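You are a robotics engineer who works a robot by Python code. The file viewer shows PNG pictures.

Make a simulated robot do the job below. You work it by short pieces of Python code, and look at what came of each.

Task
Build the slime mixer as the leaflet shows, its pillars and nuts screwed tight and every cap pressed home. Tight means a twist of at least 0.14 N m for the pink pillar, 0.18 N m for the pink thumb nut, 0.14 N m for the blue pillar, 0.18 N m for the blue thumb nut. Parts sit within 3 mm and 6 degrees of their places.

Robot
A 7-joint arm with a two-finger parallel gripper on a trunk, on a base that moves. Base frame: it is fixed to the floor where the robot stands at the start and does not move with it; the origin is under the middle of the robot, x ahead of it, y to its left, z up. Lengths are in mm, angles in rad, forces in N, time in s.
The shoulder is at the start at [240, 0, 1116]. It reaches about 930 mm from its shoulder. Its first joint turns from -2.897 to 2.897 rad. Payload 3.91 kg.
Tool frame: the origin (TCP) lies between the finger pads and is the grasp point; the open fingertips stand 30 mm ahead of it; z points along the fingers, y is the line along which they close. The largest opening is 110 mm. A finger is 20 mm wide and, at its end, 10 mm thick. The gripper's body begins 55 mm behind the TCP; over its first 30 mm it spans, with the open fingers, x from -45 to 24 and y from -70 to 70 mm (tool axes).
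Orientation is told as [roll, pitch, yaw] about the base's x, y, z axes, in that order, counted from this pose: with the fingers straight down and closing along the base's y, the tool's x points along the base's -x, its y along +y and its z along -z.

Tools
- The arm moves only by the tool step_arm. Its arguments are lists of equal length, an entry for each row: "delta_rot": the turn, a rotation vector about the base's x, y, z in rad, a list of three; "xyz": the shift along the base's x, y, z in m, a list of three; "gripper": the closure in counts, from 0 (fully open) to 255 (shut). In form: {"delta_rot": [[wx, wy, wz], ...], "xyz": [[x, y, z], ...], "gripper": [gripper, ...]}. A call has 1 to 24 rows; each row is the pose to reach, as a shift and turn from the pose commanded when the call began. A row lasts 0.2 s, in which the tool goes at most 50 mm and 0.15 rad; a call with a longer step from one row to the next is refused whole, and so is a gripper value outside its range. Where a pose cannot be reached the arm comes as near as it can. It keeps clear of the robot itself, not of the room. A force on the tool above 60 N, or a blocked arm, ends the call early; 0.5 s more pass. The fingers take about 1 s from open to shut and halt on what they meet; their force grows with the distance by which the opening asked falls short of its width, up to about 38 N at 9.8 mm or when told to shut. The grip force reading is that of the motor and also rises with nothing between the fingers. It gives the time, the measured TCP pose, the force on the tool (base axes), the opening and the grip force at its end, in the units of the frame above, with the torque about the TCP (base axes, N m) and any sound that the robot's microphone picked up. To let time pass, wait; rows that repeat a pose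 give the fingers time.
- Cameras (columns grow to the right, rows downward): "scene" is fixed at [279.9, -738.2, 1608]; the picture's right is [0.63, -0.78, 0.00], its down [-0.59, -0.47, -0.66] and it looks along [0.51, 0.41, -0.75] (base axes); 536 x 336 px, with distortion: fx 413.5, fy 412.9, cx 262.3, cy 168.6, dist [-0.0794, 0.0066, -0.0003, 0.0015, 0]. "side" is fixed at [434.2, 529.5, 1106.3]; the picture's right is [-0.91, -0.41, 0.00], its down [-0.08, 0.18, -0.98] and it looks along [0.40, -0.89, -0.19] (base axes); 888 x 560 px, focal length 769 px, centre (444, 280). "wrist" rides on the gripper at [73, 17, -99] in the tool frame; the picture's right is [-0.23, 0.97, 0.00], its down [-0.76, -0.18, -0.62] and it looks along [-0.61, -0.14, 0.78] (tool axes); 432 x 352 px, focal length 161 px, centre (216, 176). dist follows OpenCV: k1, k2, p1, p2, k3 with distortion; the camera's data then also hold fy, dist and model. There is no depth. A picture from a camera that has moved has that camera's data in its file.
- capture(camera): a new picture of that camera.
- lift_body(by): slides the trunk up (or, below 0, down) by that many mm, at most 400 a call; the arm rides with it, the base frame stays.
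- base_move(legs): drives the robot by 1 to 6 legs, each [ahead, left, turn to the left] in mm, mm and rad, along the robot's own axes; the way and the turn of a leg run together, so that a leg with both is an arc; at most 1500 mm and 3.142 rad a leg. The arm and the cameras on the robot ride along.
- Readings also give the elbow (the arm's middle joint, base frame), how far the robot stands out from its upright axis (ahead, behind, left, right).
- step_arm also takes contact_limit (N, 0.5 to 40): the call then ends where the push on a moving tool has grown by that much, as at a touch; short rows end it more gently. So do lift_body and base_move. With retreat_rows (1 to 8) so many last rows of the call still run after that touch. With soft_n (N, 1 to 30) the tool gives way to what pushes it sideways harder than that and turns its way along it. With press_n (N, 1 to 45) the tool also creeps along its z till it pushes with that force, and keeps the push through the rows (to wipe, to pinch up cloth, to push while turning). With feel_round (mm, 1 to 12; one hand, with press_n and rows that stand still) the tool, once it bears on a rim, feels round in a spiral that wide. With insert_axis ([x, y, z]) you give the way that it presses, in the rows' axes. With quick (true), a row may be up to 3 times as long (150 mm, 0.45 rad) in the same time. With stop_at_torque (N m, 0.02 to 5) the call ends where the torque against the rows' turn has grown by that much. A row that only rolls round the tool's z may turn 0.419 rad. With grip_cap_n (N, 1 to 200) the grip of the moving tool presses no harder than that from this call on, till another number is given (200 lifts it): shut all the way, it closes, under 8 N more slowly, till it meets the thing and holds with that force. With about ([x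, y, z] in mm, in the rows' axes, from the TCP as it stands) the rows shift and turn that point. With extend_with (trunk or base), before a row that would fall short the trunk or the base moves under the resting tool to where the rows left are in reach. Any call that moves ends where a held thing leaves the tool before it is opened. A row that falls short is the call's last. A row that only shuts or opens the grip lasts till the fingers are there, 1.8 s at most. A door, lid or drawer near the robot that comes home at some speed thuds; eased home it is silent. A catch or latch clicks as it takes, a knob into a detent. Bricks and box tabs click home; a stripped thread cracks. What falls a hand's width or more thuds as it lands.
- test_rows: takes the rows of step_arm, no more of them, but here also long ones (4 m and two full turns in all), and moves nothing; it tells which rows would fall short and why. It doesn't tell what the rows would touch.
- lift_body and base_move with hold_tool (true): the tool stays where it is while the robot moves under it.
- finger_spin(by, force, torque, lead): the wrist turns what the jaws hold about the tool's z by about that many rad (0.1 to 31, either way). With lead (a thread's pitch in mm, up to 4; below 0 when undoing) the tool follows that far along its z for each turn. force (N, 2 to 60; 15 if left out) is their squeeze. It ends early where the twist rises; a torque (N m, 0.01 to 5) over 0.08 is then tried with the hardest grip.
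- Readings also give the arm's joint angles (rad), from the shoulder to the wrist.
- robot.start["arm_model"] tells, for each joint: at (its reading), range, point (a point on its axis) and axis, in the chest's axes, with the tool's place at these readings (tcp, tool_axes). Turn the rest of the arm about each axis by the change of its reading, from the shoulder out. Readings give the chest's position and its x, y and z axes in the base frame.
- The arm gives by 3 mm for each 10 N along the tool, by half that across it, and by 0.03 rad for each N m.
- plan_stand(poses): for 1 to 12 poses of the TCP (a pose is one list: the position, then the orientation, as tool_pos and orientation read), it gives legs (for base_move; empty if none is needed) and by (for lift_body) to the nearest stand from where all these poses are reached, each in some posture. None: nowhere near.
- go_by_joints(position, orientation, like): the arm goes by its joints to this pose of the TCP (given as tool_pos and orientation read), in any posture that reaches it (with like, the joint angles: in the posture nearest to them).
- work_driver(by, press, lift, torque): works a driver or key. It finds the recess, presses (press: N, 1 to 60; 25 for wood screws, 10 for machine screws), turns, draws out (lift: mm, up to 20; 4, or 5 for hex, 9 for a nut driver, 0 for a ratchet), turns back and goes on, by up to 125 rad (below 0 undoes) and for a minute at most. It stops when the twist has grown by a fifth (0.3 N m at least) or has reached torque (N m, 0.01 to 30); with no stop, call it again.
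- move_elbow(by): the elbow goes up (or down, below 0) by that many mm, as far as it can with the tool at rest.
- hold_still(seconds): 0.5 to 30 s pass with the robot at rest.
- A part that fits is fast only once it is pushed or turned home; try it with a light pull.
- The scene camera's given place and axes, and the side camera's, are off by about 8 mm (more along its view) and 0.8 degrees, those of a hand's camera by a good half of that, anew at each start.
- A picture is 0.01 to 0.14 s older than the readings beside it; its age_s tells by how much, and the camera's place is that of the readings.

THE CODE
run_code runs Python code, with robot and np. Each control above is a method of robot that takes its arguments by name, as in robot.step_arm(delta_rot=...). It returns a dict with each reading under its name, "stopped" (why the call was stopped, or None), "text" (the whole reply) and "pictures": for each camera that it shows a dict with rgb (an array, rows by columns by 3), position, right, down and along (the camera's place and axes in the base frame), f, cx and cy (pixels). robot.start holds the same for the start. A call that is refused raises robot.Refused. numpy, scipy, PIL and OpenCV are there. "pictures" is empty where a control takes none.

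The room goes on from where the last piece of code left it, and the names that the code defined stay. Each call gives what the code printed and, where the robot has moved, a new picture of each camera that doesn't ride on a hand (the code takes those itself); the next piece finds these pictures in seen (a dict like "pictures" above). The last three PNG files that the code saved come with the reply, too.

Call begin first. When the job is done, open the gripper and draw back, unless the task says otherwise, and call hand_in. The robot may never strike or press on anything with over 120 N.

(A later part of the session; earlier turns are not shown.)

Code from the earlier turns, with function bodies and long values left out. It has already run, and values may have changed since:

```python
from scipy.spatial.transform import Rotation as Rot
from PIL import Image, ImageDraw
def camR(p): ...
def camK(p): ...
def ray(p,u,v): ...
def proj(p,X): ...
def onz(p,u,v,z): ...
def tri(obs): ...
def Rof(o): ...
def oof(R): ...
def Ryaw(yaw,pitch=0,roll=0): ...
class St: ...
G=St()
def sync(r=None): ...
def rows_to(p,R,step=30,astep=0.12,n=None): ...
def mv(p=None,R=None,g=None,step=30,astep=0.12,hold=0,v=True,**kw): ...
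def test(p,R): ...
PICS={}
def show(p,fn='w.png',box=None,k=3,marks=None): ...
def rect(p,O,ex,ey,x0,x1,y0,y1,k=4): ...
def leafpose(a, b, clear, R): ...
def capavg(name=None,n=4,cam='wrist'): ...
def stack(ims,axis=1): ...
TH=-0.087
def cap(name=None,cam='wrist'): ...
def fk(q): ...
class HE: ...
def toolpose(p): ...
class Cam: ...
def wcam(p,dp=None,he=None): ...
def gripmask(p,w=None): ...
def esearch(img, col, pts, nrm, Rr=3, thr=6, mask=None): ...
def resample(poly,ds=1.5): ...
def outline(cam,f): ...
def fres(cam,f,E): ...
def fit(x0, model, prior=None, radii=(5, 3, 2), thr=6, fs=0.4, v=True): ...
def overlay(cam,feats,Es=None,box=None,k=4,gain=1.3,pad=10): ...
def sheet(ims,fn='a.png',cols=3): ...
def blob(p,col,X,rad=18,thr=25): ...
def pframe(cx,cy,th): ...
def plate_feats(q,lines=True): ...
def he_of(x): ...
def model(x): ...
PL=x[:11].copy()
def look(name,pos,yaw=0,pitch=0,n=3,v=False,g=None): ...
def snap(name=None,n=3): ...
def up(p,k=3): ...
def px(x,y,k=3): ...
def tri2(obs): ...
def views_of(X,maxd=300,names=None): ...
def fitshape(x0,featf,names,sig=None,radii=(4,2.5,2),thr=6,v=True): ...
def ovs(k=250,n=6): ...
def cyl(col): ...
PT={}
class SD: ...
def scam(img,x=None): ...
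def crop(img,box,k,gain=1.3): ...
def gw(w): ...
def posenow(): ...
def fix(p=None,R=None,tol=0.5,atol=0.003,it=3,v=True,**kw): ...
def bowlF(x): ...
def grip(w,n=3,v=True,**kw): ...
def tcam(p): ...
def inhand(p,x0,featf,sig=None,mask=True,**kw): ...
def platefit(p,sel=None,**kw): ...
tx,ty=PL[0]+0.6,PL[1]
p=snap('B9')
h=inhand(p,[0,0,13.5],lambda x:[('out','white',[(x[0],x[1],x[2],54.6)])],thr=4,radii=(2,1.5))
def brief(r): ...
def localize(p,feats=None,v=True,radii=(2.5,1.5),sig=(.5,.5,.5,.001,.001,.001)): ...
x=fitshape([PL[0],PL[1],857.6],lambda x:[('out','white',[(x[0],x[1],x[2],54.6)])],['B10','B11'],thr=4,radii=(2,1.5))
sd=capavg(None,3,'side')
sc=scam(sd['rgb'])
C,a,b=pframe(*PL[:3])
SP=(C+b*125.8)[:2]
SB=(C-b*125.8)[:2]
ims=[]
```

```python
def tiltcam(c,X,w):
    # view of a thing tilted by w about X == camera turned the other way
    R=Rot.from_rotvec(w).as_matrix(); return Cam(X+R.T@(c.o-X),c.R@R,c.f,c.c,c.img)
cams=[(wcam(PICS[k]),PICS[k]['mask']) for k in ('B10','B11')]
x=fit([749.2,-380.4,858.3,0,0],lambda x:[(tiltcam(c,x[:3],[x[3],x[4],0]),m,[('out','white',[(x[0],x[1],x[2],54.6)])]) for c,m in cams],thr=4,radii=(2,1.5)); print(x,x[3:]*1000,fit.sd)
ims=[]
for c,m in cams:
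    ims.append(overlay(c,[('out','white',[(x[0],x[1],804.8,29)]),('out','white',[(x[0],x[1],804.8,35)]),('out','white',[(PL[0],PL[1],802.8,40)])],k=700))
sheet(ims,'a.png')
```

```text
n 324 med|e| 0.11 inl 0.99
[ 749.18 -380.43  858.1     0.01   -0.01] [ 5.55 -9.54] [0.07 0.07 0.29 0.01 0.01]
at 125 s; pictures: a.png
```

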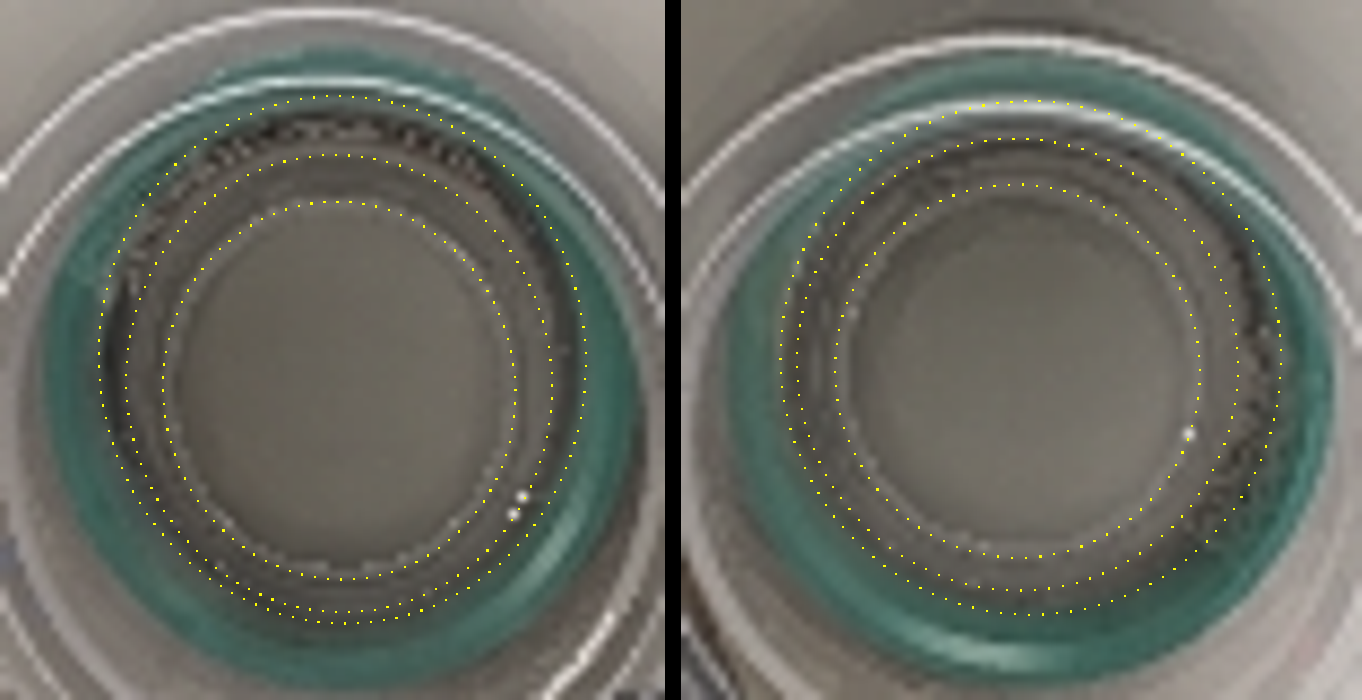

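```python
def fixv(p=None,R=None,tol=0.35,atol=0.004,it=4,v=True,feats=None,name=None,ztol=None,gain=1.0,**kw):
    p=G.p.copy() if p is None else np.array(p,float); R=G.R.copy() if R is None else R
    for i in range(it+1):
        im=snap(name,2); P,Rt=localize(im,feats,v=False); e=p-P; w=Rot.from_matrix(R@Rt.T).as_rotvec()
        if v: print('   fixv',i,e,w*1000)
        if (np.abs(e[:2]).max()<tol and abs(e[2])<(ztol or 2*tol) and np.abs(w).max()<atol) or i==it: break
        if np.abs(w).max()<atol: w=w*0
        G.p=p-e*gain; G.R=Rot.from_rotvec(-w*0.6).as_matrix()@R; mv(p,R,hold=1,v=False,**kw)
    G.p,G.R=p,R
    return im
Rb=Ryaw(1.04)
mv([PL[0],PL[1],905],Rb,g=gw(46),hold=4,v=False)
mv([PL[0],PL[1],871.5],Rb,step=8,hold=1,v=False)
fixv(name='B12')
grip(54); grip(58)
p=snap('B13'); localize(p)
x=fitshape([PL[0],PL[1],857.6],lambda x:[('out','white',[(x[0],x[1],x[2],54.6)])],['B13'],thr=4,radii=(2.5,1.5)); print(x,x[:2]-PL[:2],p['pose'][0])
```

```text
fixv 0 [-0.53  0.37  2.68] [ 1.47 -1.03  2.76]
   fixv 1 [ 0.31 -0.41 -0.82] [2.26 0.83 2.4 ]
   fixv 2 [-0.39  0.32 -0.8 ] [ 1.08 -0.55  2.84]
   fixv 3 [ 0.07 -0.46  0.31] [ 1.05 -0.79  2.66]
   fixv 4 [ 0.96  0.25 -0.67] [ 1.71 -0.12  3.33]
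p=[747.2, -379.1, 871.9] o=[-0.001, 0.001, 1.036] F=[0.2, 0.6, 0.4] T=[0.0, -0.03, -0.01] w=54.2 gf=0.0 j7=0.855 | mean force: [-0.11, -0.03, 0.05]
p=[747.2, -379.1, 871.9] o=[-0.001, 0.001, 1.036] F=[-0.5, -0.3, 0.1] T=[0.02, 0.02, -0.01] w=57.4 gf=0.0 j7=0.855 | mean force: [-0.08, 0.06, 0.06]
n 146 med|e| 0.09 inl 0.99
  loc [-0.54 -0.49  0.2   0.14 -0.09 -0.23]
n 135 med|e| 0.17 inl 0.91
[ 746.65 -378.79  857.3 ] [-0.68  0.47] [ 746.61 -379.26  872.24]
at 132 s; pictures: scene, side
```

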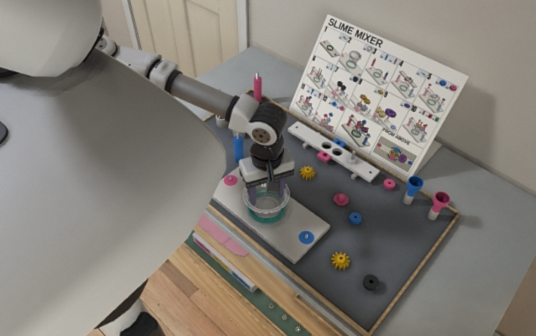

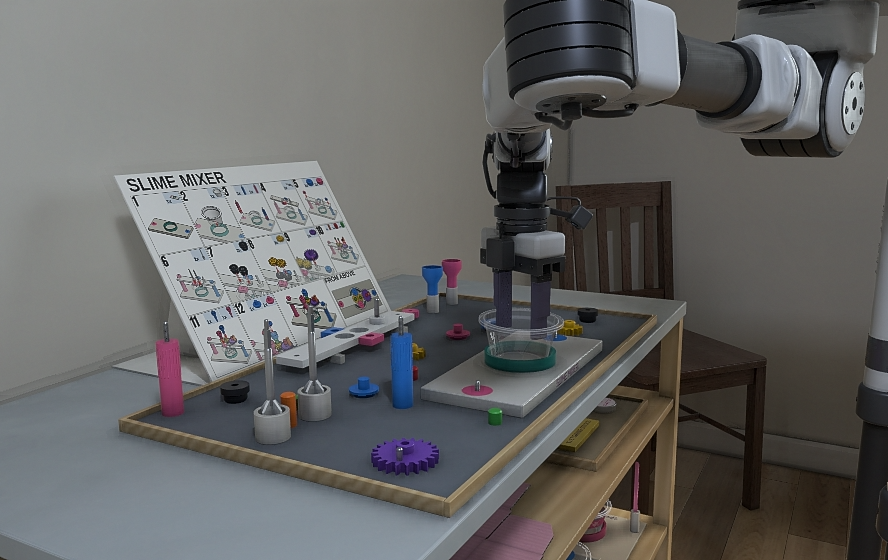

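```python
grip(52); grip(44,v=False)
mv(G.p+[0,0,75],step=12,v=False)
p=snap('B14'); localize(p)
x=fitshape([PL[0],PL[1],857.6],lambda x:[('out','white',[(x[0],x[1],x[2],54.6)])],['B14'],thr=4,radii=(2.5,1.5)); print('bowl',x,x[:2]-PL[:2])
def pilF(col,z0=787.6): return lambda x:[('out',col,[(x[0],x[1],z0,12),(x[0],x[1],z0+85,12)])]
look('P1',[*PT['bpil'][:2],945],1.57+0.3,g=gw(50))
x=fitshape(PT['bpil'][:2],pilF('blue'),['P1']); print(x)
sheet([up(PICS['P1'],2.5)]+ovs(500),'a.png')
```

```text
p=[747.2, -379.2, 871.9] o=[-0.001, 0.001, 1.036] F=[0.0, 0.0, -0.1] T=[-0.04, 0.0, -0.02] w=52.6 gf=0.1 j7=0.855 | mean force: [-0.17, -0.01, 0.07]
n 185 med|e| 0.13 inl 0.99
  loc [ 0.4   0.26  0.42  0.49 -0.32 -0.38]
n 135 med|e| 0.08 inl 0.99
bowl [ 748.64 -379.77  858.29] [ 1.31 -0.51]
n 62 med|e| 0.20 inl 1.00
[ 834.17 -216.86]
at 138 s; pictures: scene, side
```

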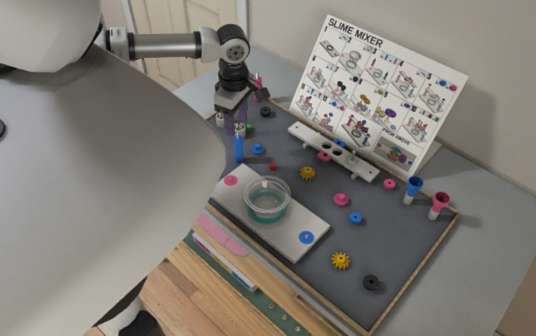

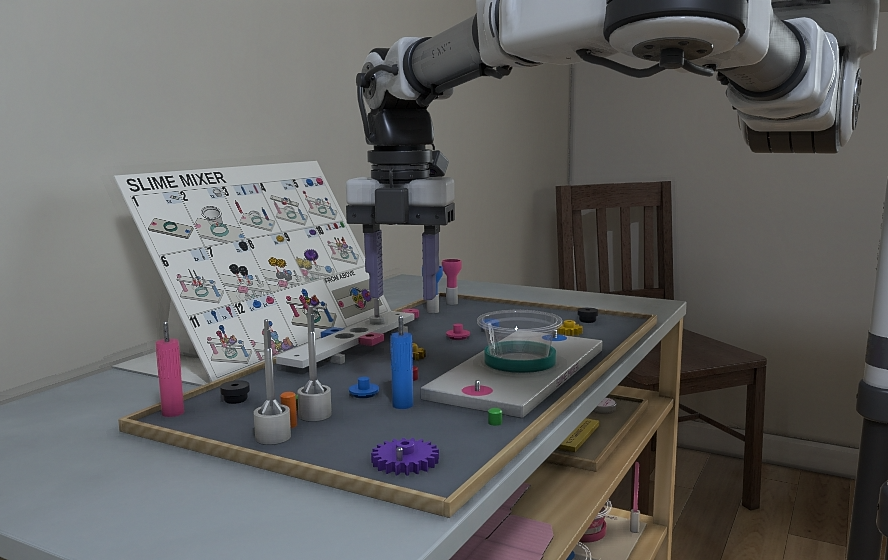

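```python
_sheet=sheet
def sheet(ims,fn='a.png',cols=3):
    _sheet(ims,fn,cols); im=Image.open(fn); k=min(1,1700/im.width,1500/im.height)
    if k<1: im.resize((int(im.width*k),int(im.height*k)),Image.LANCZOS).save(fn)
def centre_on(xy,featf,z,R,name='tmp',tol=0.35,it=3,off=(0,0),radii=(3,2,1.5),thr=6,v=True):
    # brings the tool's axis onto the part as the hand camera sees it
    xy=np.array(xy,float)
    for i in range(it+1):
        p=snap(name,2); xy=fitshape(xy,featf,[name],v=False,radii=radii,thr=thr); P,Rt=p['pose']
        n=sum(len(E) for E in fit.Es[0])
        tgt=np.r_[xy[:2]+off,z]; e=tgt-P; w=Rot.from_matrix(R@Rt.T).as_rotvec()
        if v: print('   centre',i,xy,'n',n,'e',e,w*1000)
        if (np.abs(e[:2]).max()<tol and abs(e[2])<1 and np.abs(w).max()<.006) or i==it: break
        if np.abs(w).max()<.004: w=w*0
        G.p=P; G.R=Rot.from_rotvec(-w*.6).as_matrix()@R; mv(tgt,R,hold=1,v=False)
    G.p=tgt; G.R=R
    return xy
R=Ryaw(TH+1.87)
mv([833.6,-216.7,866],R,step=15,hold=1,contact_limit=4)
xy=centre_on(x,pilF('blue'),866,R,'P2')
sheet([up(PICS['P2'],2.5)]+ovs(500),'a.png')
```

```text
p=[831.7, -218.2, 866.5] o=[0.0, 0.002, 1.775] F=[-0.6, 1.0, 0.6] T=[0.05, -0.02, 0.04] w=50.3 gf=0.1 j7=0.709  err [-1.9 -1.5  0.5]
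   centre 0 [ 833.3  -217.03] n 102 e [ 0.68  0.37 -0.76] [1.1  0.41 7.45]
   centre 1 [ 832.94 -217.06] n 102 e [-0.19 -0.4   0.35] [1.25 0.6  7.58]
   centre 2 [ 833.18 -217.32] n 104 e [0.68 1.76 0.71] [ 1.68  0.23 -0.89]
   centre 3 [ 833.35 -216.87] n 103 e [ 0.49 -1.38 -0.28] [ 1.8  -1.48 -2.43]
at 143 s; pictures: scene, side, a.png
```

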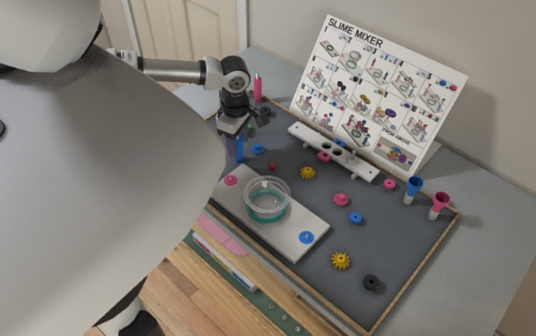

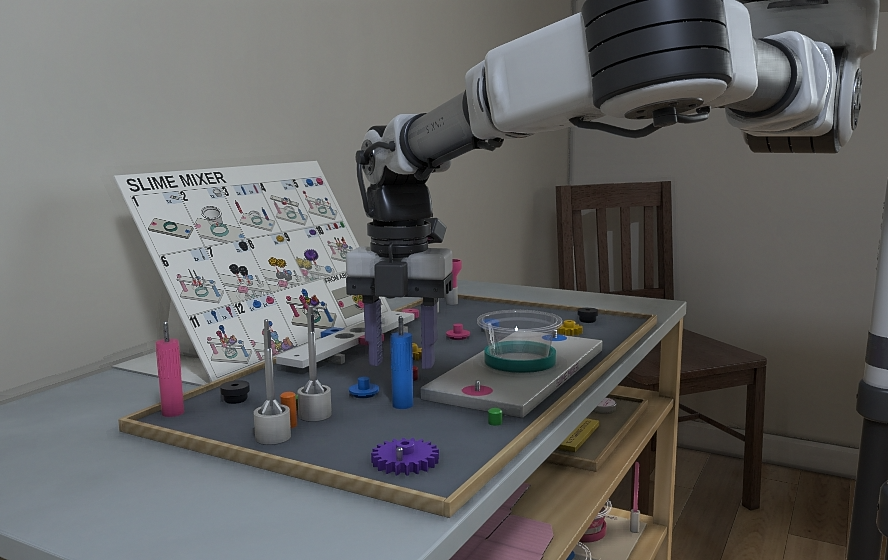

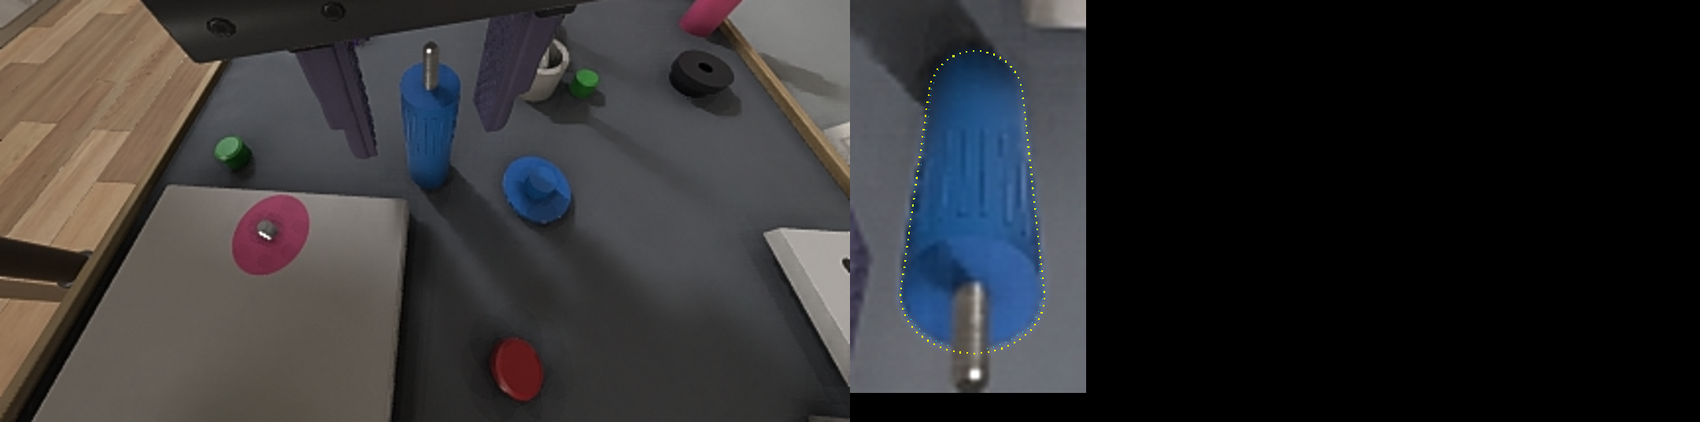

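```python
def raw(d,w=(0,0,0),n=1,hold=1,**kw):
    fr=[(i+1)/n for i in range(n)]+[1]*hold; d=np.array(d,float); w=np.array(w,float)
    r=robot.step_arm(delta_rot=[(w*f).tolist() for f in fr],xyz=[(d*f/1000).tolist() for f in fr],gripper=[G.g]*len(fr),**kw); G.last=r
    G.p=G.p+d; G.R=Rot.from_rotvec(w).as_matrix()@G.R
    if r['stopped'] or 'press_n' in kw or 'soft_n' in kw: sync(r)
    return r
FL=pilF('blue')([833.25,-217.0])+[plate_feats(PL)[i] for i in (0,4,7)]
for d in [(0,0,0),(0,0,0),(0,-.3,0),(0,-.3,0),(0,-.3,0),(0,-.3,0),(0,.3,0),(0,.3,0),(0,.3,0),(0,.3,0),(.3,0,0),(.3,0,0),(.3,0,0),(-.3,0,0),(-.3,0,0),(-.3,0,0),(0,0,0)]:
    r=raw(d); p=snap('tmp',1); P,Rt=localize(p,FL,v=False)
    print(d,'vis',P-G.p,'read',np.array(r['tool_pos'])-G.p,Rot.from_matrix(Rt@G.R.T).as_rotvec()*1000,r['joint angles'],r['chest position'][2],r['clock'])
```

```text
(0, 0, 0) vis [-0.26  2.07 -0.24] read [-0.65  1.77  1.1 ] [-1.72 -0.02  2.71] [-1.415, 1.679, 1.784, 2.077, 1.576, 1.332, 0.703] 1124.1 143.2
(0, 0, 0) vis [-0.23  1.98 -0.28] read [-0.65  1.77  1.1 ] [-1.73  0.02  2.03] [-1.415, 1.679, 1.784, 2.077, 1.576, 1.332, 0.703] 1124.1 143.7
(0, -0.3, 0) vis [-0.26  2.3  -0.31] read [-0.65  2.07  1.1 ] [-1.74 -0.02  2.05] [-1.415, 1.679, 1.784, 2.077, 1.576, 1.332, 0.703] 1124.1 144.2
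(0, -0.3, 0) vis [-1.03  1.71  0.01] read [-2.75 -0.33  0.3 ] [-1.48 -0.84  1.1 ] [-1.415, 1.679, 1.784, 2.08, 1.578, 1.332, 0.702] 1124.1 144.7
(0, -0.3, 0) vis [-0.4   1.23  0.11] read [-1.15 -0.13  0.9 ] [-1.25 -1.36  1.06] [-1.412, 1.679, 1.784, 2.079, 1.578, 1.332, 0.7] 1124.1 145.2
(0, -0.3, 0) vis [-0.45  1.63  0.09] read [-1.15  0.27  0.8 ] [-1.3  -1.36  1.75] [-1.414, 1.679, 1.784, 2.079, 1.578, 1.332, 0.7] 1124.1 145.7
(0, 0.3, 0) vis [0.27 1.94 0.13] read [0.05 1.07 1.3 ] [-1.28 -1.66  1.84] [-1.412, 1.679, 1.784, 2.075, 1.576, 1.332, 0.702] 1124.1 146.2
(0, 0.3, 0) vis [0.26 1.6  0.14] read [0.05 0.67 1.3 ] [-1.25 -1.74  1.84] [-1.412, 1.679, 1.784, 2.075, 1.576, 1.332, 0.702] 1124.1 146.7
(0, 0.3, 0) vis [ 1.11  1.98 -0.13] read [1.45 0.77 0.1 ] [-1.21 -0.62  1.73] [-1.41, 1.679, 1.784, 2.072, 1.576, 1.332, 0.703] 1124.1 147.2
(0, 0.3, 0) vis [ 1.1   1.67 -0.18] read [1.45 0.37 0.1 ] [-1.18 -0.74  1.75] [-1.41, 1.679, 1.784, 2.072, 1.576, 1.332, 0.703] 1124.1 147.7
(0.3, 0, 0) vis [ 0.17  2.47 -0.18] read [-0.55  0.27  0.7 ] [-0.92 -0.71  2.61] [-1.414, 1.679, 1.784, 2.073, 1.576, 1.332, 0.705] 1124.1 148.2
(0.3, 0, 0) vis [-0.16  2.42 -0.1 ] read [-0.85  0.17  0.7 ] [-0.91 -0.66  1.8 ] [-1.414, 1.679, 1.784, 2.073, 1.576, 1.332, 0.705] 1124.1 148.7
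(0.3, 0, 0) vis [-0.46  2.44 -0.12] read [-1.15  0.17  0.7 ] [-0.9  -0.74  1.87] [-1.414, 1.679, 1.784, 2.073, 1.576, 1.332, 0.705] 1124.1 149.2
(-0.3, 0, 0) vis [-0.16  2.41 -0.17] read [-0.85  0.17  0.7 ] [-0.89 -0.66  1.78] [-1.414, 1.679, 1.784, 2.073, 1.576, 1.332, 0.705] 1124.1 149.7
(-0.3, 0, 0) vis [-1.39  2.71  0.03] read [-3.05  1.67 -0.4 ] [-0.45 -2.17  2.41] [-1.417, 1.681, 1.784, 2.077, 1.578, 1.33, 0.705] 1124.1 150.3
(-0.3, 0, 0) vis [-0.44  1.95 -0.27] read [ 0.25  0.37 -0.4 ] [-0.59 -0.38  1.25] [-1.415, 1.681, 1.784, 2.077, 1.576, 1.332, 0.703] 1124.1 150.7
(0, 0, 0) vis [-0.33  1.93 -0.43] read [ 0.25  0.37 -0.5 ] [-1.28 -0.28  1.34] [-1.415, 1.679, 1.784, 2.077, 1.576, 1.332, 0.703] 1124.1 151.2
at 151 s; pictures: scene, side
```

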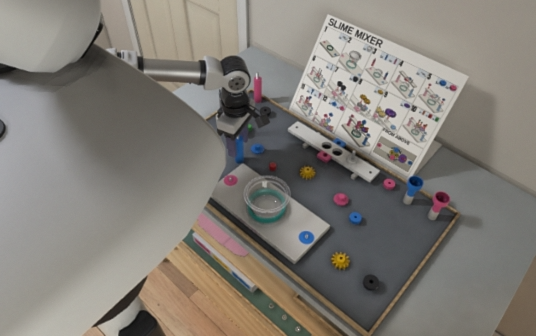

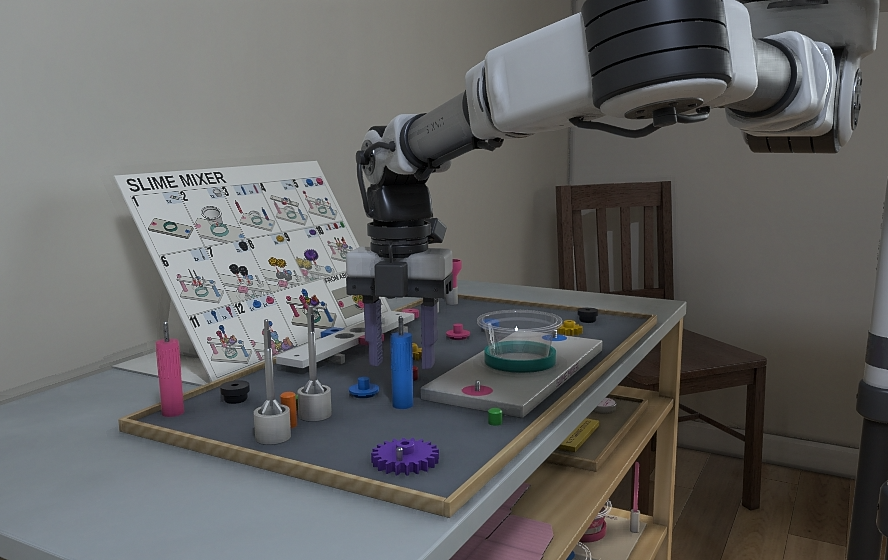

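```python
def servo(meas,tol=0.35,ztol=0.9,atol=0.005,it=9,v=True,**kw):
    # meas() -> (position error, rotation error); small corrections till both are small
    for i in range(it+1):
        e,w=meas()
        ok=np.linalg.norm(e[:2])<tol*(1+0.06*i) and abs(e[2])<ztol and np.abs(w[:2]).max()<atol and abs(w[2])<2*atol
        if ok or i==it: break
        g=0.85 if np.linalg.norm(e)>2 else 0.55
        p0,R0_=G.p.copy(),G.R.copy()
        r=raw(e*g,w*0.5 if np.abs(w).max()>atol*0.7 else w*0,**kw); G.p,G.R=p0,R0_
        if r['stopped']: print('servo stopped',brief(r)); sync(r); break
    if v: print('   servo',i,'e',e,'w',w*1000)
    return e,w
def centre_on(xy,featf,z,R,name='tmp',off=(0,0),radii=(3,2,1.5),thr=6,**kw):
    st={'xy':np.array(xy,float)}
    def meas():
        p=snap(name,2); st['xy']=fitshape(st['xy'],featf,[name],v=False,radii=radii,thr=thr); P,Rt=p['pose']
        return np.r_[st['xy'][:2]+off,z]-P,Rot.from_matrix(R@Rt.T).as_rotvec()
    servo(meas,**kw); G.p=np.r_[st['xy'][:2]+off,z]; G.R=R
    print('   part at',st['xy'],'edges',sum(len(E) for E in fit.Es[0]))
    return st['xy']
def fixv(p=None,R=None,feats=None,name='tmp',**kw):
    p=G.p.copy() if p is None else np.array(p,float); R=G.R.copy() if R is None else R
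    def meas():
        im=snap(name,2); P,Rt=localize(im,feats,v=False); return p-P,Rot.from_matrix(R@Rt.T).as_rotvec()
    e,w=servo(meas,**kw); G.p,G.R=p,R; return e,w
xy=centre_on(xy,pilF('blue'),866,R,'P2')
grip(30,v=False); grip(0,n=5,grip_cap_n=200)
mv(G.p+[0,0,25],step=8,hold=1)
def pilH(col): return lambda x:[('out',col,[(x[0]+x[3]*85,x[1]+x[4]*85,x[2]+85,12),(x[0],x[1],x[2],12)])]
p=snap('P3'); h=inhand(p,[0,0,-6.6,0,0],pilH('blue'),sig=[2,2,.7,.02,.02]); print(h,h[3:]*1000,fit.sd)
sheet([up(p,2.5)]+ovs(500),'a.png')
```

```text
servo 2 e [-0.08 -0.32  0.67] w [ 0.64  0.08 -1.01]
   part at [ 833.06 -217.1 ] edges 103
p=[832.6, -217.1, 866.1] o=[0.002, 0.001, 1.783] F=[0.4, 0.4, 0.0] T=[0.01, 0.04, 0.0] w=22.8 gf=38.2 j7=0.702 | mean force: [0.19, -0.09, 0.3]
p=[833.5, -217.3, 891.1] o=[0.002, -0.001, 1.783] F=[0.1, 0.2, -0.6] T=[-0.01, 0.0, 0.0] w=22.8 gf=38.1 j7=0.709  err [ 0.44 -0.2   0.1 ]
n 41 med|e| 0.12 inl 1.00
[ 0.37  0.2  -6.25 -0.01 -0.  ] [-8.87 -1.05] [0.59 0.37 0.64 0.01 0.01]
at 156 s; pictures: scene, side, a.png
```

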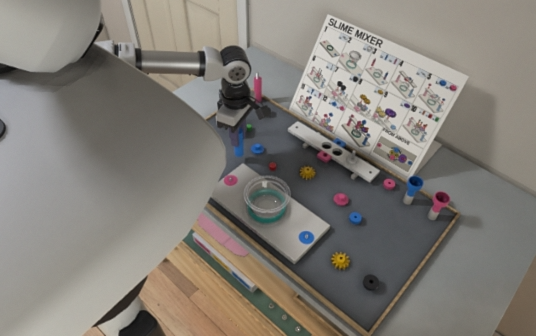

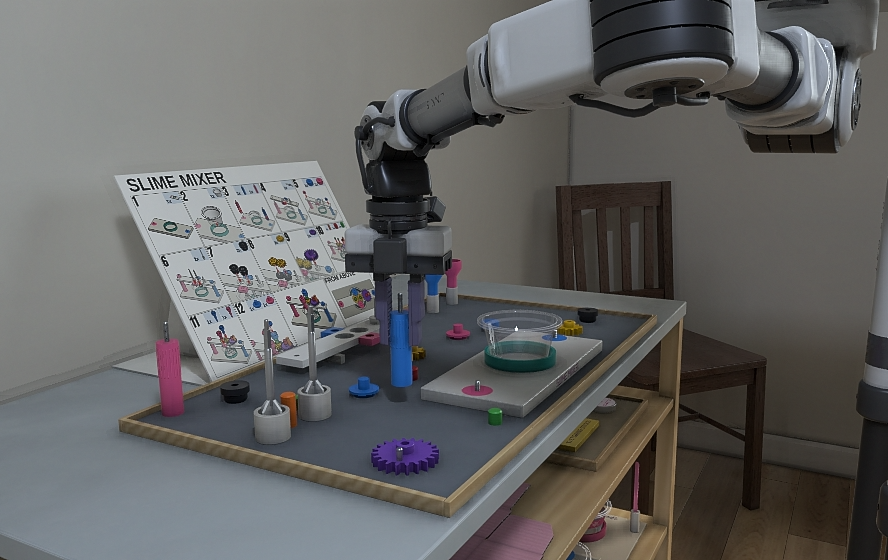

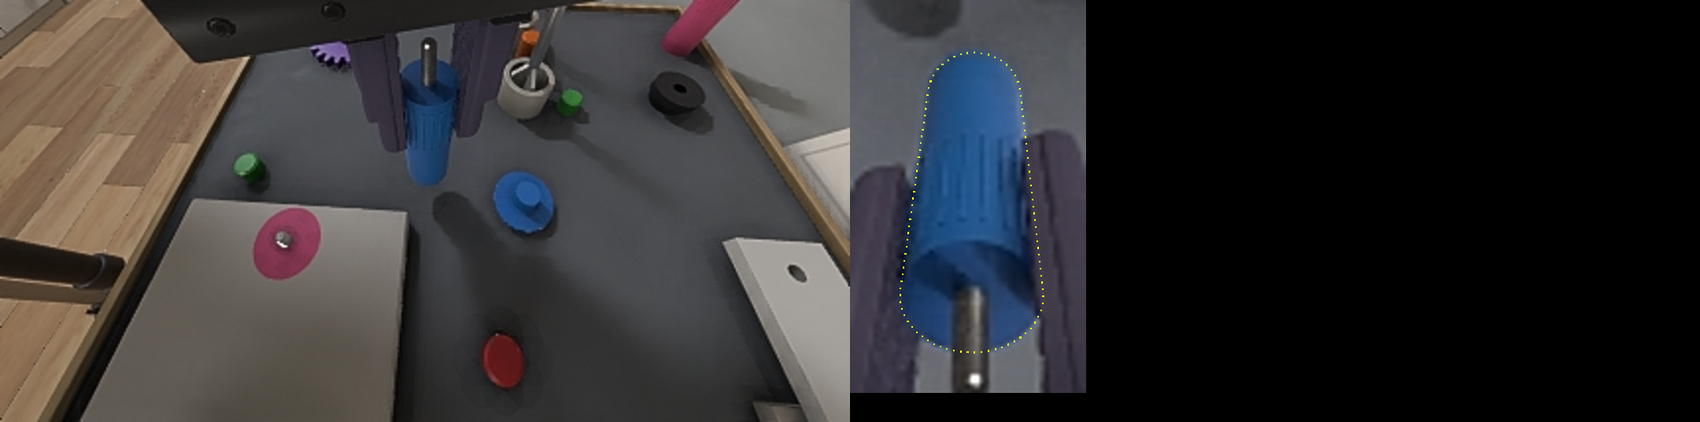

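```python
mv(G.p+[0,0,75],step=20,v=False)
mv([830,-400,966],Ryaw(3.0),step=25,v=False)
R=Ryaw(4.3)
mv([*SB,966],R,step=25,v=False)
mv([*SB,898],R,step=15,hold=1)
fixv(name='P4',tol=0.3)
p=PICS['P4']; h=inhand(p,[0,0,-6.6,0,0],pilH('blue'),sig=[2,2,.7,.02,.02]); print(h,h[3:]*1000,fit.sd)
F=[plate_feats(PL)[i] for i in (0,1,4,5,6,7)]
sd=capavg(None,3,'side')
sheet([overlay(wcam(p),F,box=(60,0,400,215),k=3),overlay(scam(sd['rgb']),pilF('blue',898-78.4)(SB),box=(510,240,600,360),k=6)],'a.png')
```

```text
p=[739.5, -506.0, 900.6] o=[0.001, 0.002, -1.981] F=[-0.4, 0.0, -0.1] T=[0.01, -0.02, 0.0] w=22.8 gf=38.0 j7=-2.77  err [ 1.23 -1.27  2.6 ]
   servo 4 e [ 0.03 -0.17 -0.03] w [-1.63  1.88 -1.71]
n 15 med|e| 0.14 inl 0.87
[ 0.55  0.1  -6.44 -0.    0.  ] [-4.75  1.31] [0.74 0.96 0.65 0.02 0.01]
at 166 s; pictures: scene, side, a.png
```

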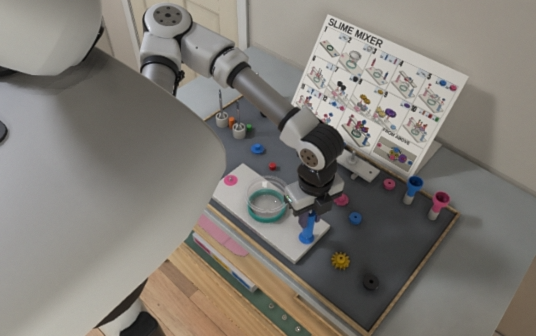

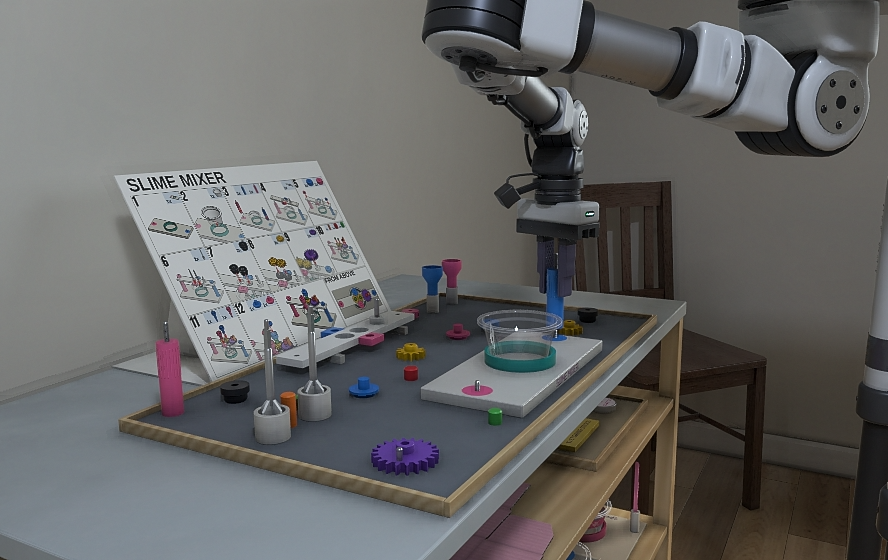

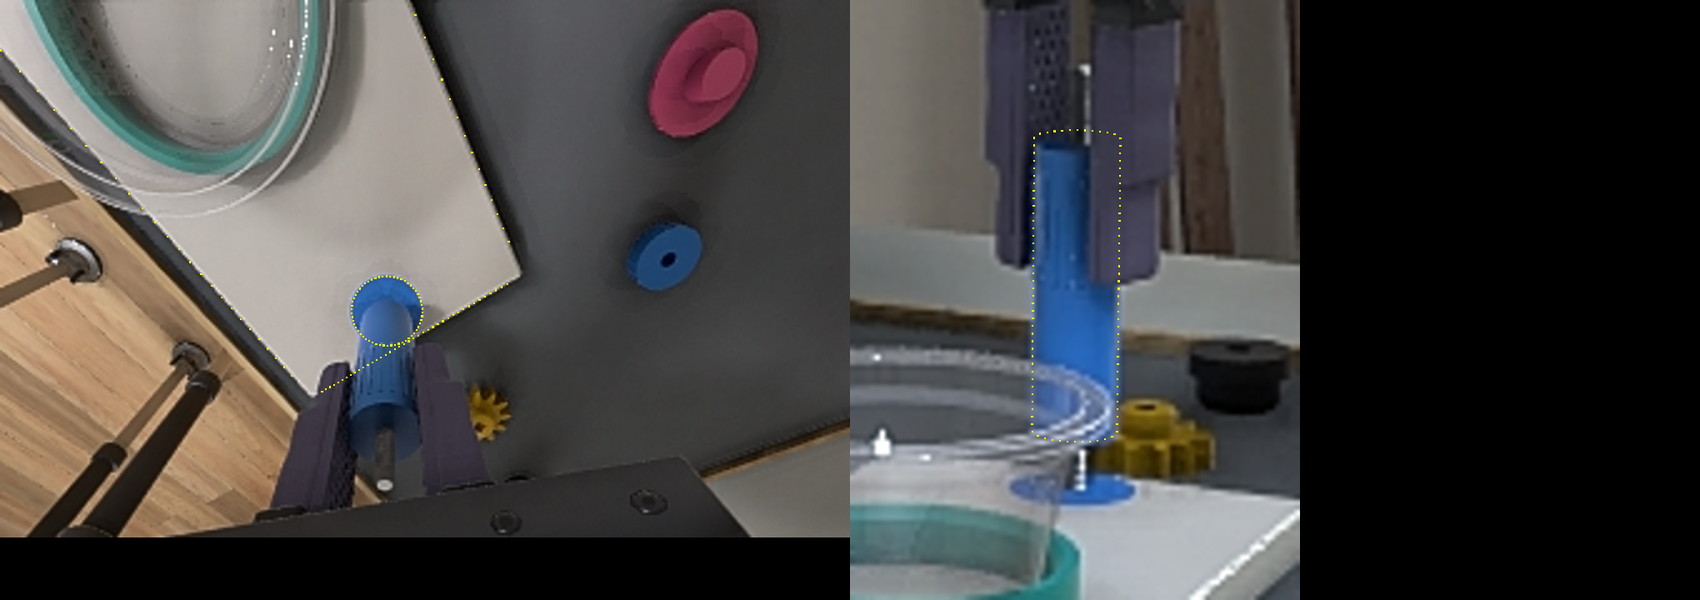

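```python
def where(name='tmp',feats=None):
    p=snap(name,2); P,Rt=localize(p,feats,v=False); return P,Rt
def touch(dz,lim=3,step=0.8,v=True):
    r=mv(G.p+[0,0,-dz],step=step,contact_limit=lim,v=False)
    if v: print(brief(r))
    return r
r=touch(16); P,Rt=where(); print(P,P[:2]-SB,'bottom',P[2]-78.4)
```

```text
p=[737.4, -504.0, 885.4] o=[0.001, 0.002, -1.981] F=[-0.4, 0.2, -3.1] T=[-0.01, 0.04, 0.0] w=22.8 gf=37.7 j7=-2.782 | stopped in row 16: the force on the tool changed by as much as was asked
[ 738.23 -504.42  885.67] [-0.04  0.31] bottom 807.2719675693863
at 170 s; pictures: scene, side
```

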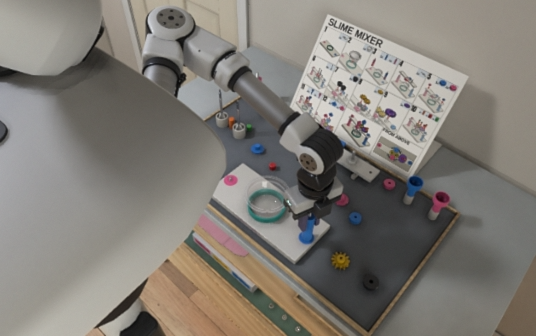

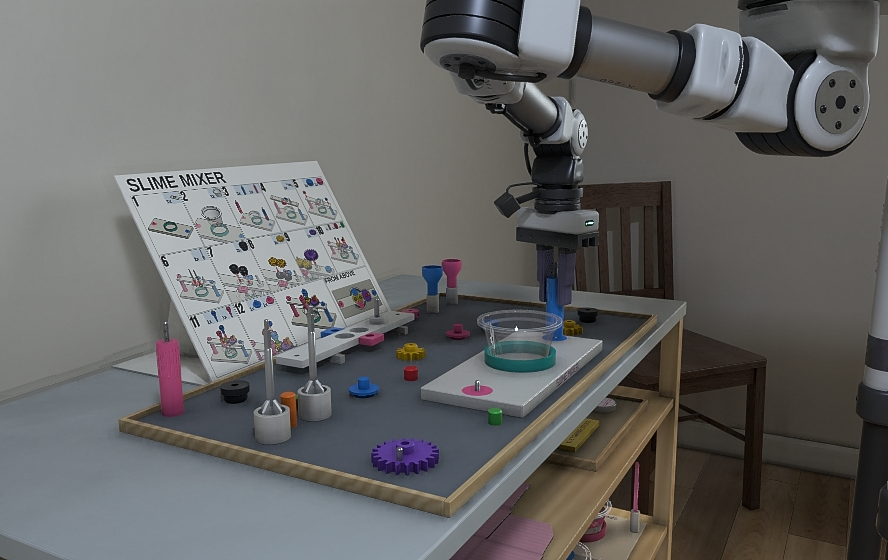

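```python
def yawnow():
    # unwrapped yaw, from joint 7
    y=G.last['orientation'][2]; j=G.last['joint angles'][6]; ref=1.9-j
    return y+2*np.pi*np.round((ref-y)/(2*np.pi))
def turn(a,st=0.12,press=4,tq=0.1,v=True,dz=0,**kw):
    n=int(np.ceil(abs(a)/st)); assert n<=24
    if press: kw['press_n']=press
    if tq: kw['stop_at_torque']=tq
    r=raw([0,0,dz],[0,0,-a],n=n,hold=0,**kw)
    if v: print(brief(r))
    return r
for i in range(3):
    r=turn(1.6); P,Rt=where(); print('   ',P[:2]-SB,'bottom',P[2]-78.4,'yaw',yawnow())
    if r['stopped']: break
```

```text
p=[737.3, -503.8, 885.1] o=[-0.001, 0.001, 2.703] F=[0.5, 1.0, 5.4] T=[-0.01, 0.0, -0.02] w=22.8 gf=38.4 j7=-1.182
    [-0.1   0.05] bottom 806.6771593799838 yaw 2.703
p=[737.3, -502.5, 884.8] o=[0.0, 0.002, 1.103] F=[0.8, -0.5, 3.6] T=[0.01, -0.01, 0.04] w=22.8 gf=38.1 j7=0.421
    [0.01 0.21] bottom 806.5932337730085 yaw 1.103
p=[737.3, -502.8, 884.6] o=[-0.001, 0.003, -0.501] F=[0.5, 0.8, 7.2] T=[0.04, 0.01, -0.01] w=22.8 gf=38.2 j7=2.023
    [0.15 0.46] bottom 806.7377947989778 yaw -0.501
at 180 s; pictures: scene, side
```

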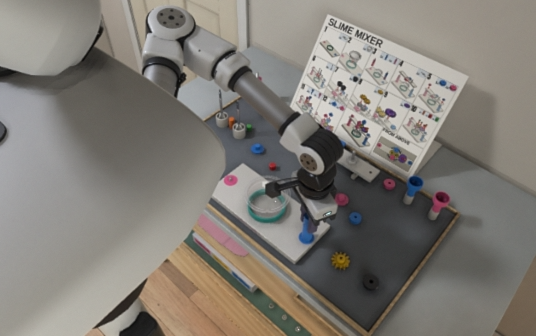

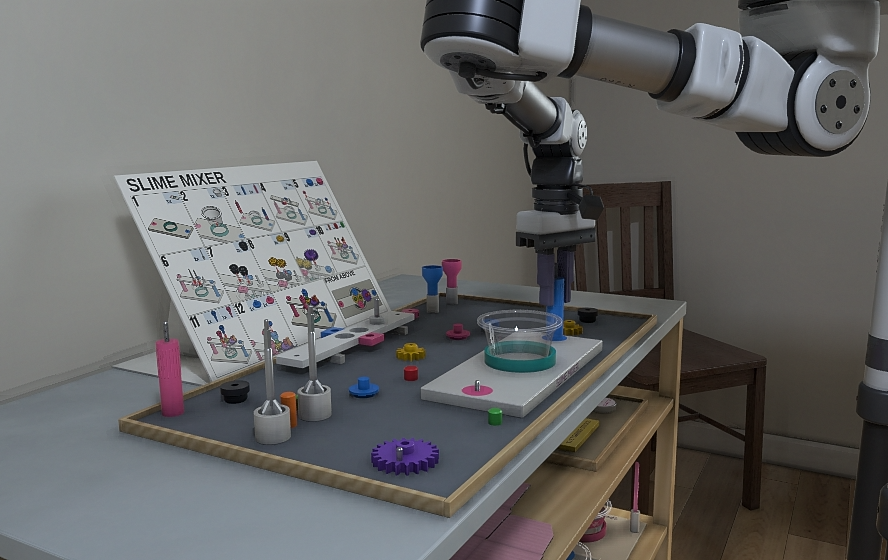

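```python
r=raw([0,0,1.5],n=3,hold=3); print(brief(r))
r=raw([0,0,1.2],n=3,hold=3); print(brief(r)); P,Rt=where(); print('   ',P[:2]-SB,'bottom',P[2]-78.4)
```

```text
p=[737.3, -502.8, 884.6] o=[0.001, 0.003, -0.5] F=[2.4, 1.7, -2.7] T=[0.0, -0.01, -0.04] w=22.8 gf=38.0 j7=2.019 | mean force: [2.39, 1.77, -2.35]
p=[737.4, -502.8, 884.6] o=[-0.001, 0.001, -0.498] F=[0.3, 0.9, -3.2] T=[0.01, 0.02, -0.02] w=22.8 gf=37.3 j7=2.019 | mean force: [0.1, 0.44, -3.23]
    [0.22 0.53] bottom 806.828402198907
at 182 s; pictures: scene, side
```

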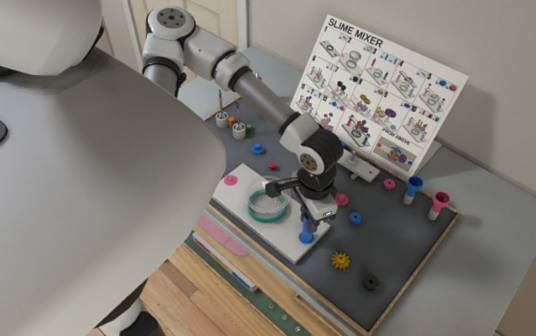

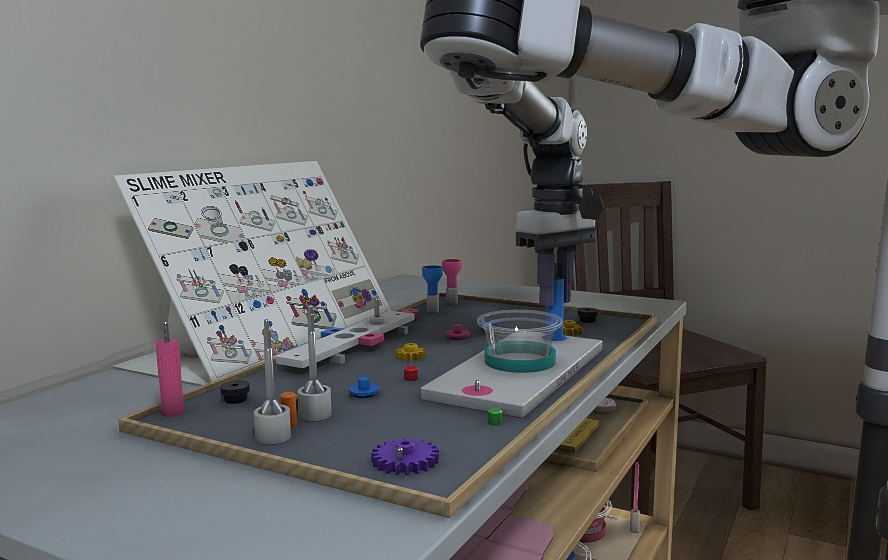

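```python
raw([0,0,-1.5],n=2)
grip(36,v=False)
def spin_to(yaw,st=0.35):
    a=yaw-yawnow(); n=int(np.ceil(abs(a)/st))
    if n: raw([0,0,0],[0,0,a],n=n,hold=1)
    G.R=G.R
def align(xy,z,yaw,**kw):
    spin_to(yaw); sync(); return fixv([*xy,z],Ryaw(yaw),**kw)
align(SB,885,3.0)
r=robot.finger_spin(by=12.5,force=10,torque=0.08,lead=1.0); G.last=r; sync(r); print(brief(r)); print(r['text'][-500:])
```

```text
servo 3 e [-0.29 -0.12 -0.14] w [ 3.19 -0.99 -0.33]
p=[736.9, -503.7, 883.5] o=[0.007, -0.003, -0.079] F=[-1.1, -0.3, -0.2] T=[-0.02, 0.01, 0.02] w=37.3 gf=0.1 j7=1.592 | mean force: [-0.15, -0.19, 0.05] | fingers rolled: 12.497 | strokes: 5
079]
ft_force: [-1.1, -0.3, -0.2]
mean force: [-0.15, -0.19, 0.05]
torque: [-0.02, 0.01, 0.02]
grip_width: 37.3
finger_force: 0.1
joint angles: [-0.75, 1.861, 1.813, 2.414, 1.557, 1.203, 1.592]
elbow: [720.0, -170.1, 1219.8]
trunk travel left (down, up): [-639.0, 43.0]
robot x, y, heading: [205.2, -380.0, -0.008]
stands out: [596.0, 340.0, 340.0, 340.0]
chest position: [343.4, -379.3, 1124.8]
chest axes: [[1.0, -0.0029, 0.0], [0.0029, 1.0, 0.0], [0.0, 0.0, 1.0]]
fingers rolled: 12.497
strokes: 5
at 228 s; pictures: scene, side
```

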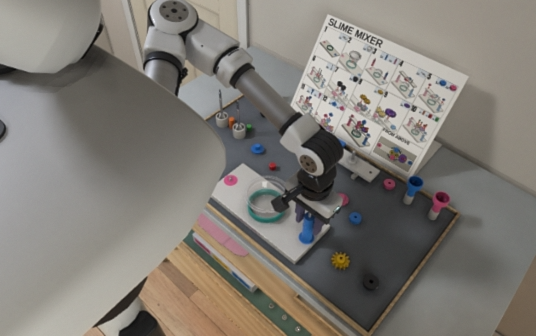

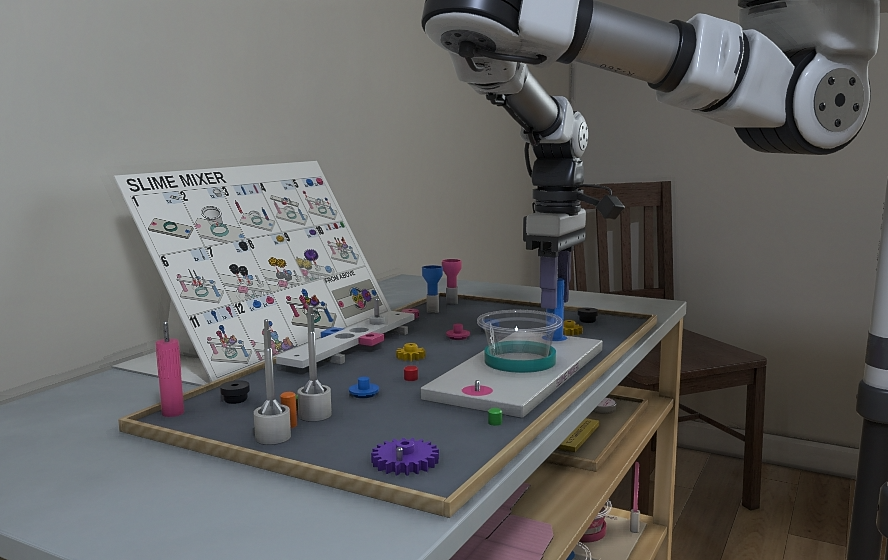

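```python
def pilz(col,xy,z0,name='tmp'):
    p=snap(name,2); localize(p,v=False); c=wcam(p)
    keep=lambda cam,Q,N: Q[:,1]>cam.proj([*xy,z0+85])[1]
    f=lambda x:[('out',col,[(xy[0],xy[1],x[0]+85,12)],keep)]
    x=fit([z0],lambda x:[(c,None,f(x))],radii=(3,2),v=False); return x[0],len(fit.Es[0][0])
G.g=gw(37)
print(pilz('blue',SB,805)); im=ovs(400)
r=robot.finger_spin(by=19,force=10,torque=0.08,lead=1.0); G.last=r; sync(r); print(brief(r))
print(pilz('blue',SB,803)); sheet(im+ovs(400))
```

```text
(np.float64(803.3685417701237), 11)
p=[736.9, -503.6, 883.0] o=[-0.001, -0.008, 1.817] F=[-0.6, -0.5, 0.1] T=[0.01, 0.01, 0.0] w=36.6 gf=0.1 j7=-0.3 | mean force: [0.05, -0.03, 0.05] | fingers rolled: 7.383 | strokes: 5 | stopped: the twist at the wrist rose to the torque asked for
(np.float64(801.9563856663742), 12)
at 270 s; pictures: scene, side, a.png
```

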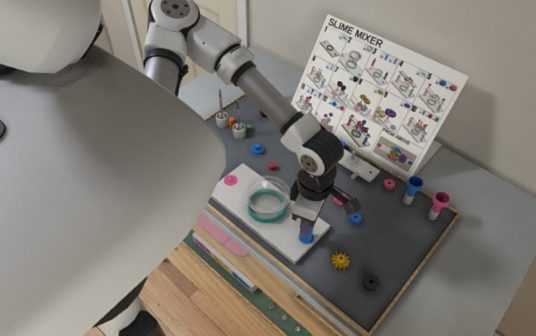

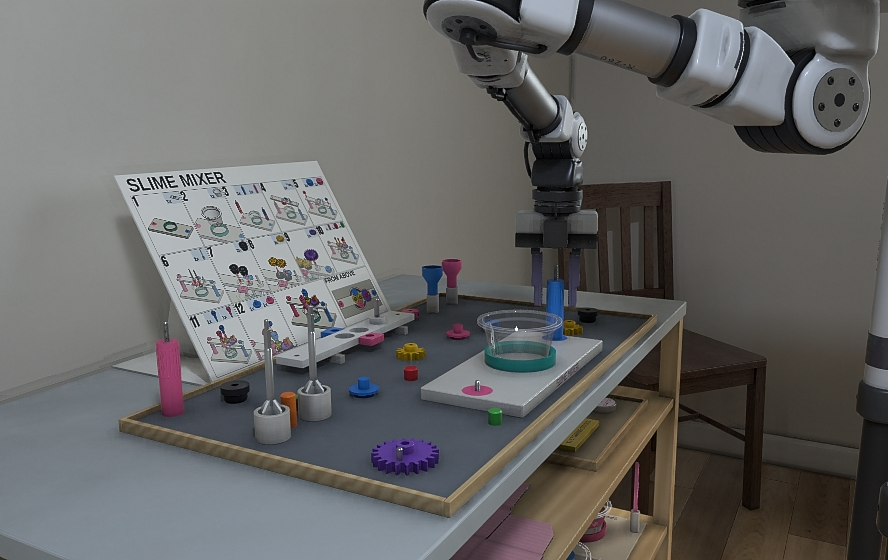

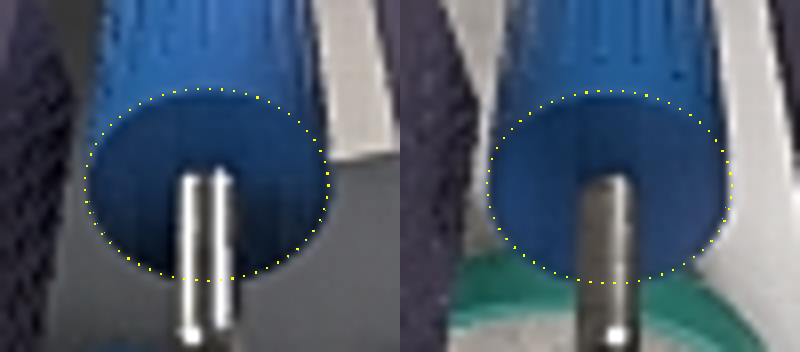

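```python
def ftmean(n=4):
    T=[];F=[]
    for i in range(n):
        r=robot.hold_still(seconds=0.5); G.last=r; T.append(r['torque']); F.append(r.get('mean force',r['ft_force']))
    return np.mean(F,0),np.mean(T,0)
def tighten(target,st=0.02,maxn=40,n=2):
    tot=0
    for i in range(maxn):
        r=raw([0,0,0],[0,0,-st],n=1,hold=1); tot+=st; F,T=ftmean(n)
        print('  turned %.3f yaw %.3f'%(tot,G.last['orientation'][2]),'F',F,'T',np.round(T,3).tolist(), brief(r).split('|')[1:] if '|' in brief(r) and 'sound' in r['text'] else '')
        if T[2]>=target or r['stopped']: break
G.g=gw(37)
fixv([*SB,882],Ryaw(1.82))
grip(0,n=5,grip_cap_n=200); print(ftmean())
tighten(0.22,maxn=12)
```

```text
servo 3 e [-0.   -0.08  0.12] w [-1.05  3.33  3.09]
p=[738.3, -504.1, 881.3] o=[0.0, 0.001, 1.82] F=[0.6, 0.5, -0.2] T=[-0.01, 0.0, 0.01] w=23.1 gf=38.0 j7=-0.302 | mean force: [-0.05, 0.11, 0.07]
(array([0.52, 0.21, 0.27]), array([ 0.  ,  0.01, -0.01]))
  turned 0.020 yaw 1.808 F [ 0.36  0.18 -0.12] T [0.015, 0.01, 0.17] 
  turned 0.040 yaw 1.788 F [-0.34  0.1  -0.29] T [-0.01, 0.015, 0.18] 
  turned 0.060 yaw 1.769 F [ 0.11  4.13 -0.08] T [-0.035, 0.0, 0.185] 
  turned 0.080 yaw 1.748 F [-1.71  2.81  0.14] T [-0.03, -0.035, 0.16] 
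  turned 0.100 yaw 1.727 F [-1.32  2.67  0.04] T [-0.035, -0.04, 0.195] 
  turned 0.120 yaw 1.707 F [-0.67  0.3  -0.11] T [-0.01, -0.02, 0.185] 
  turned 0.140 yaw 1.687 F [ 2.58 -0.23 -0.12] T [0.0, -0.005, 0.215] 
  turned 0.160 yaw 1.668 F [ 3.17 -0.14 -0.16] T [-0.005, 0.025, 0.24]
at 288 s; pictures: scene, side
```

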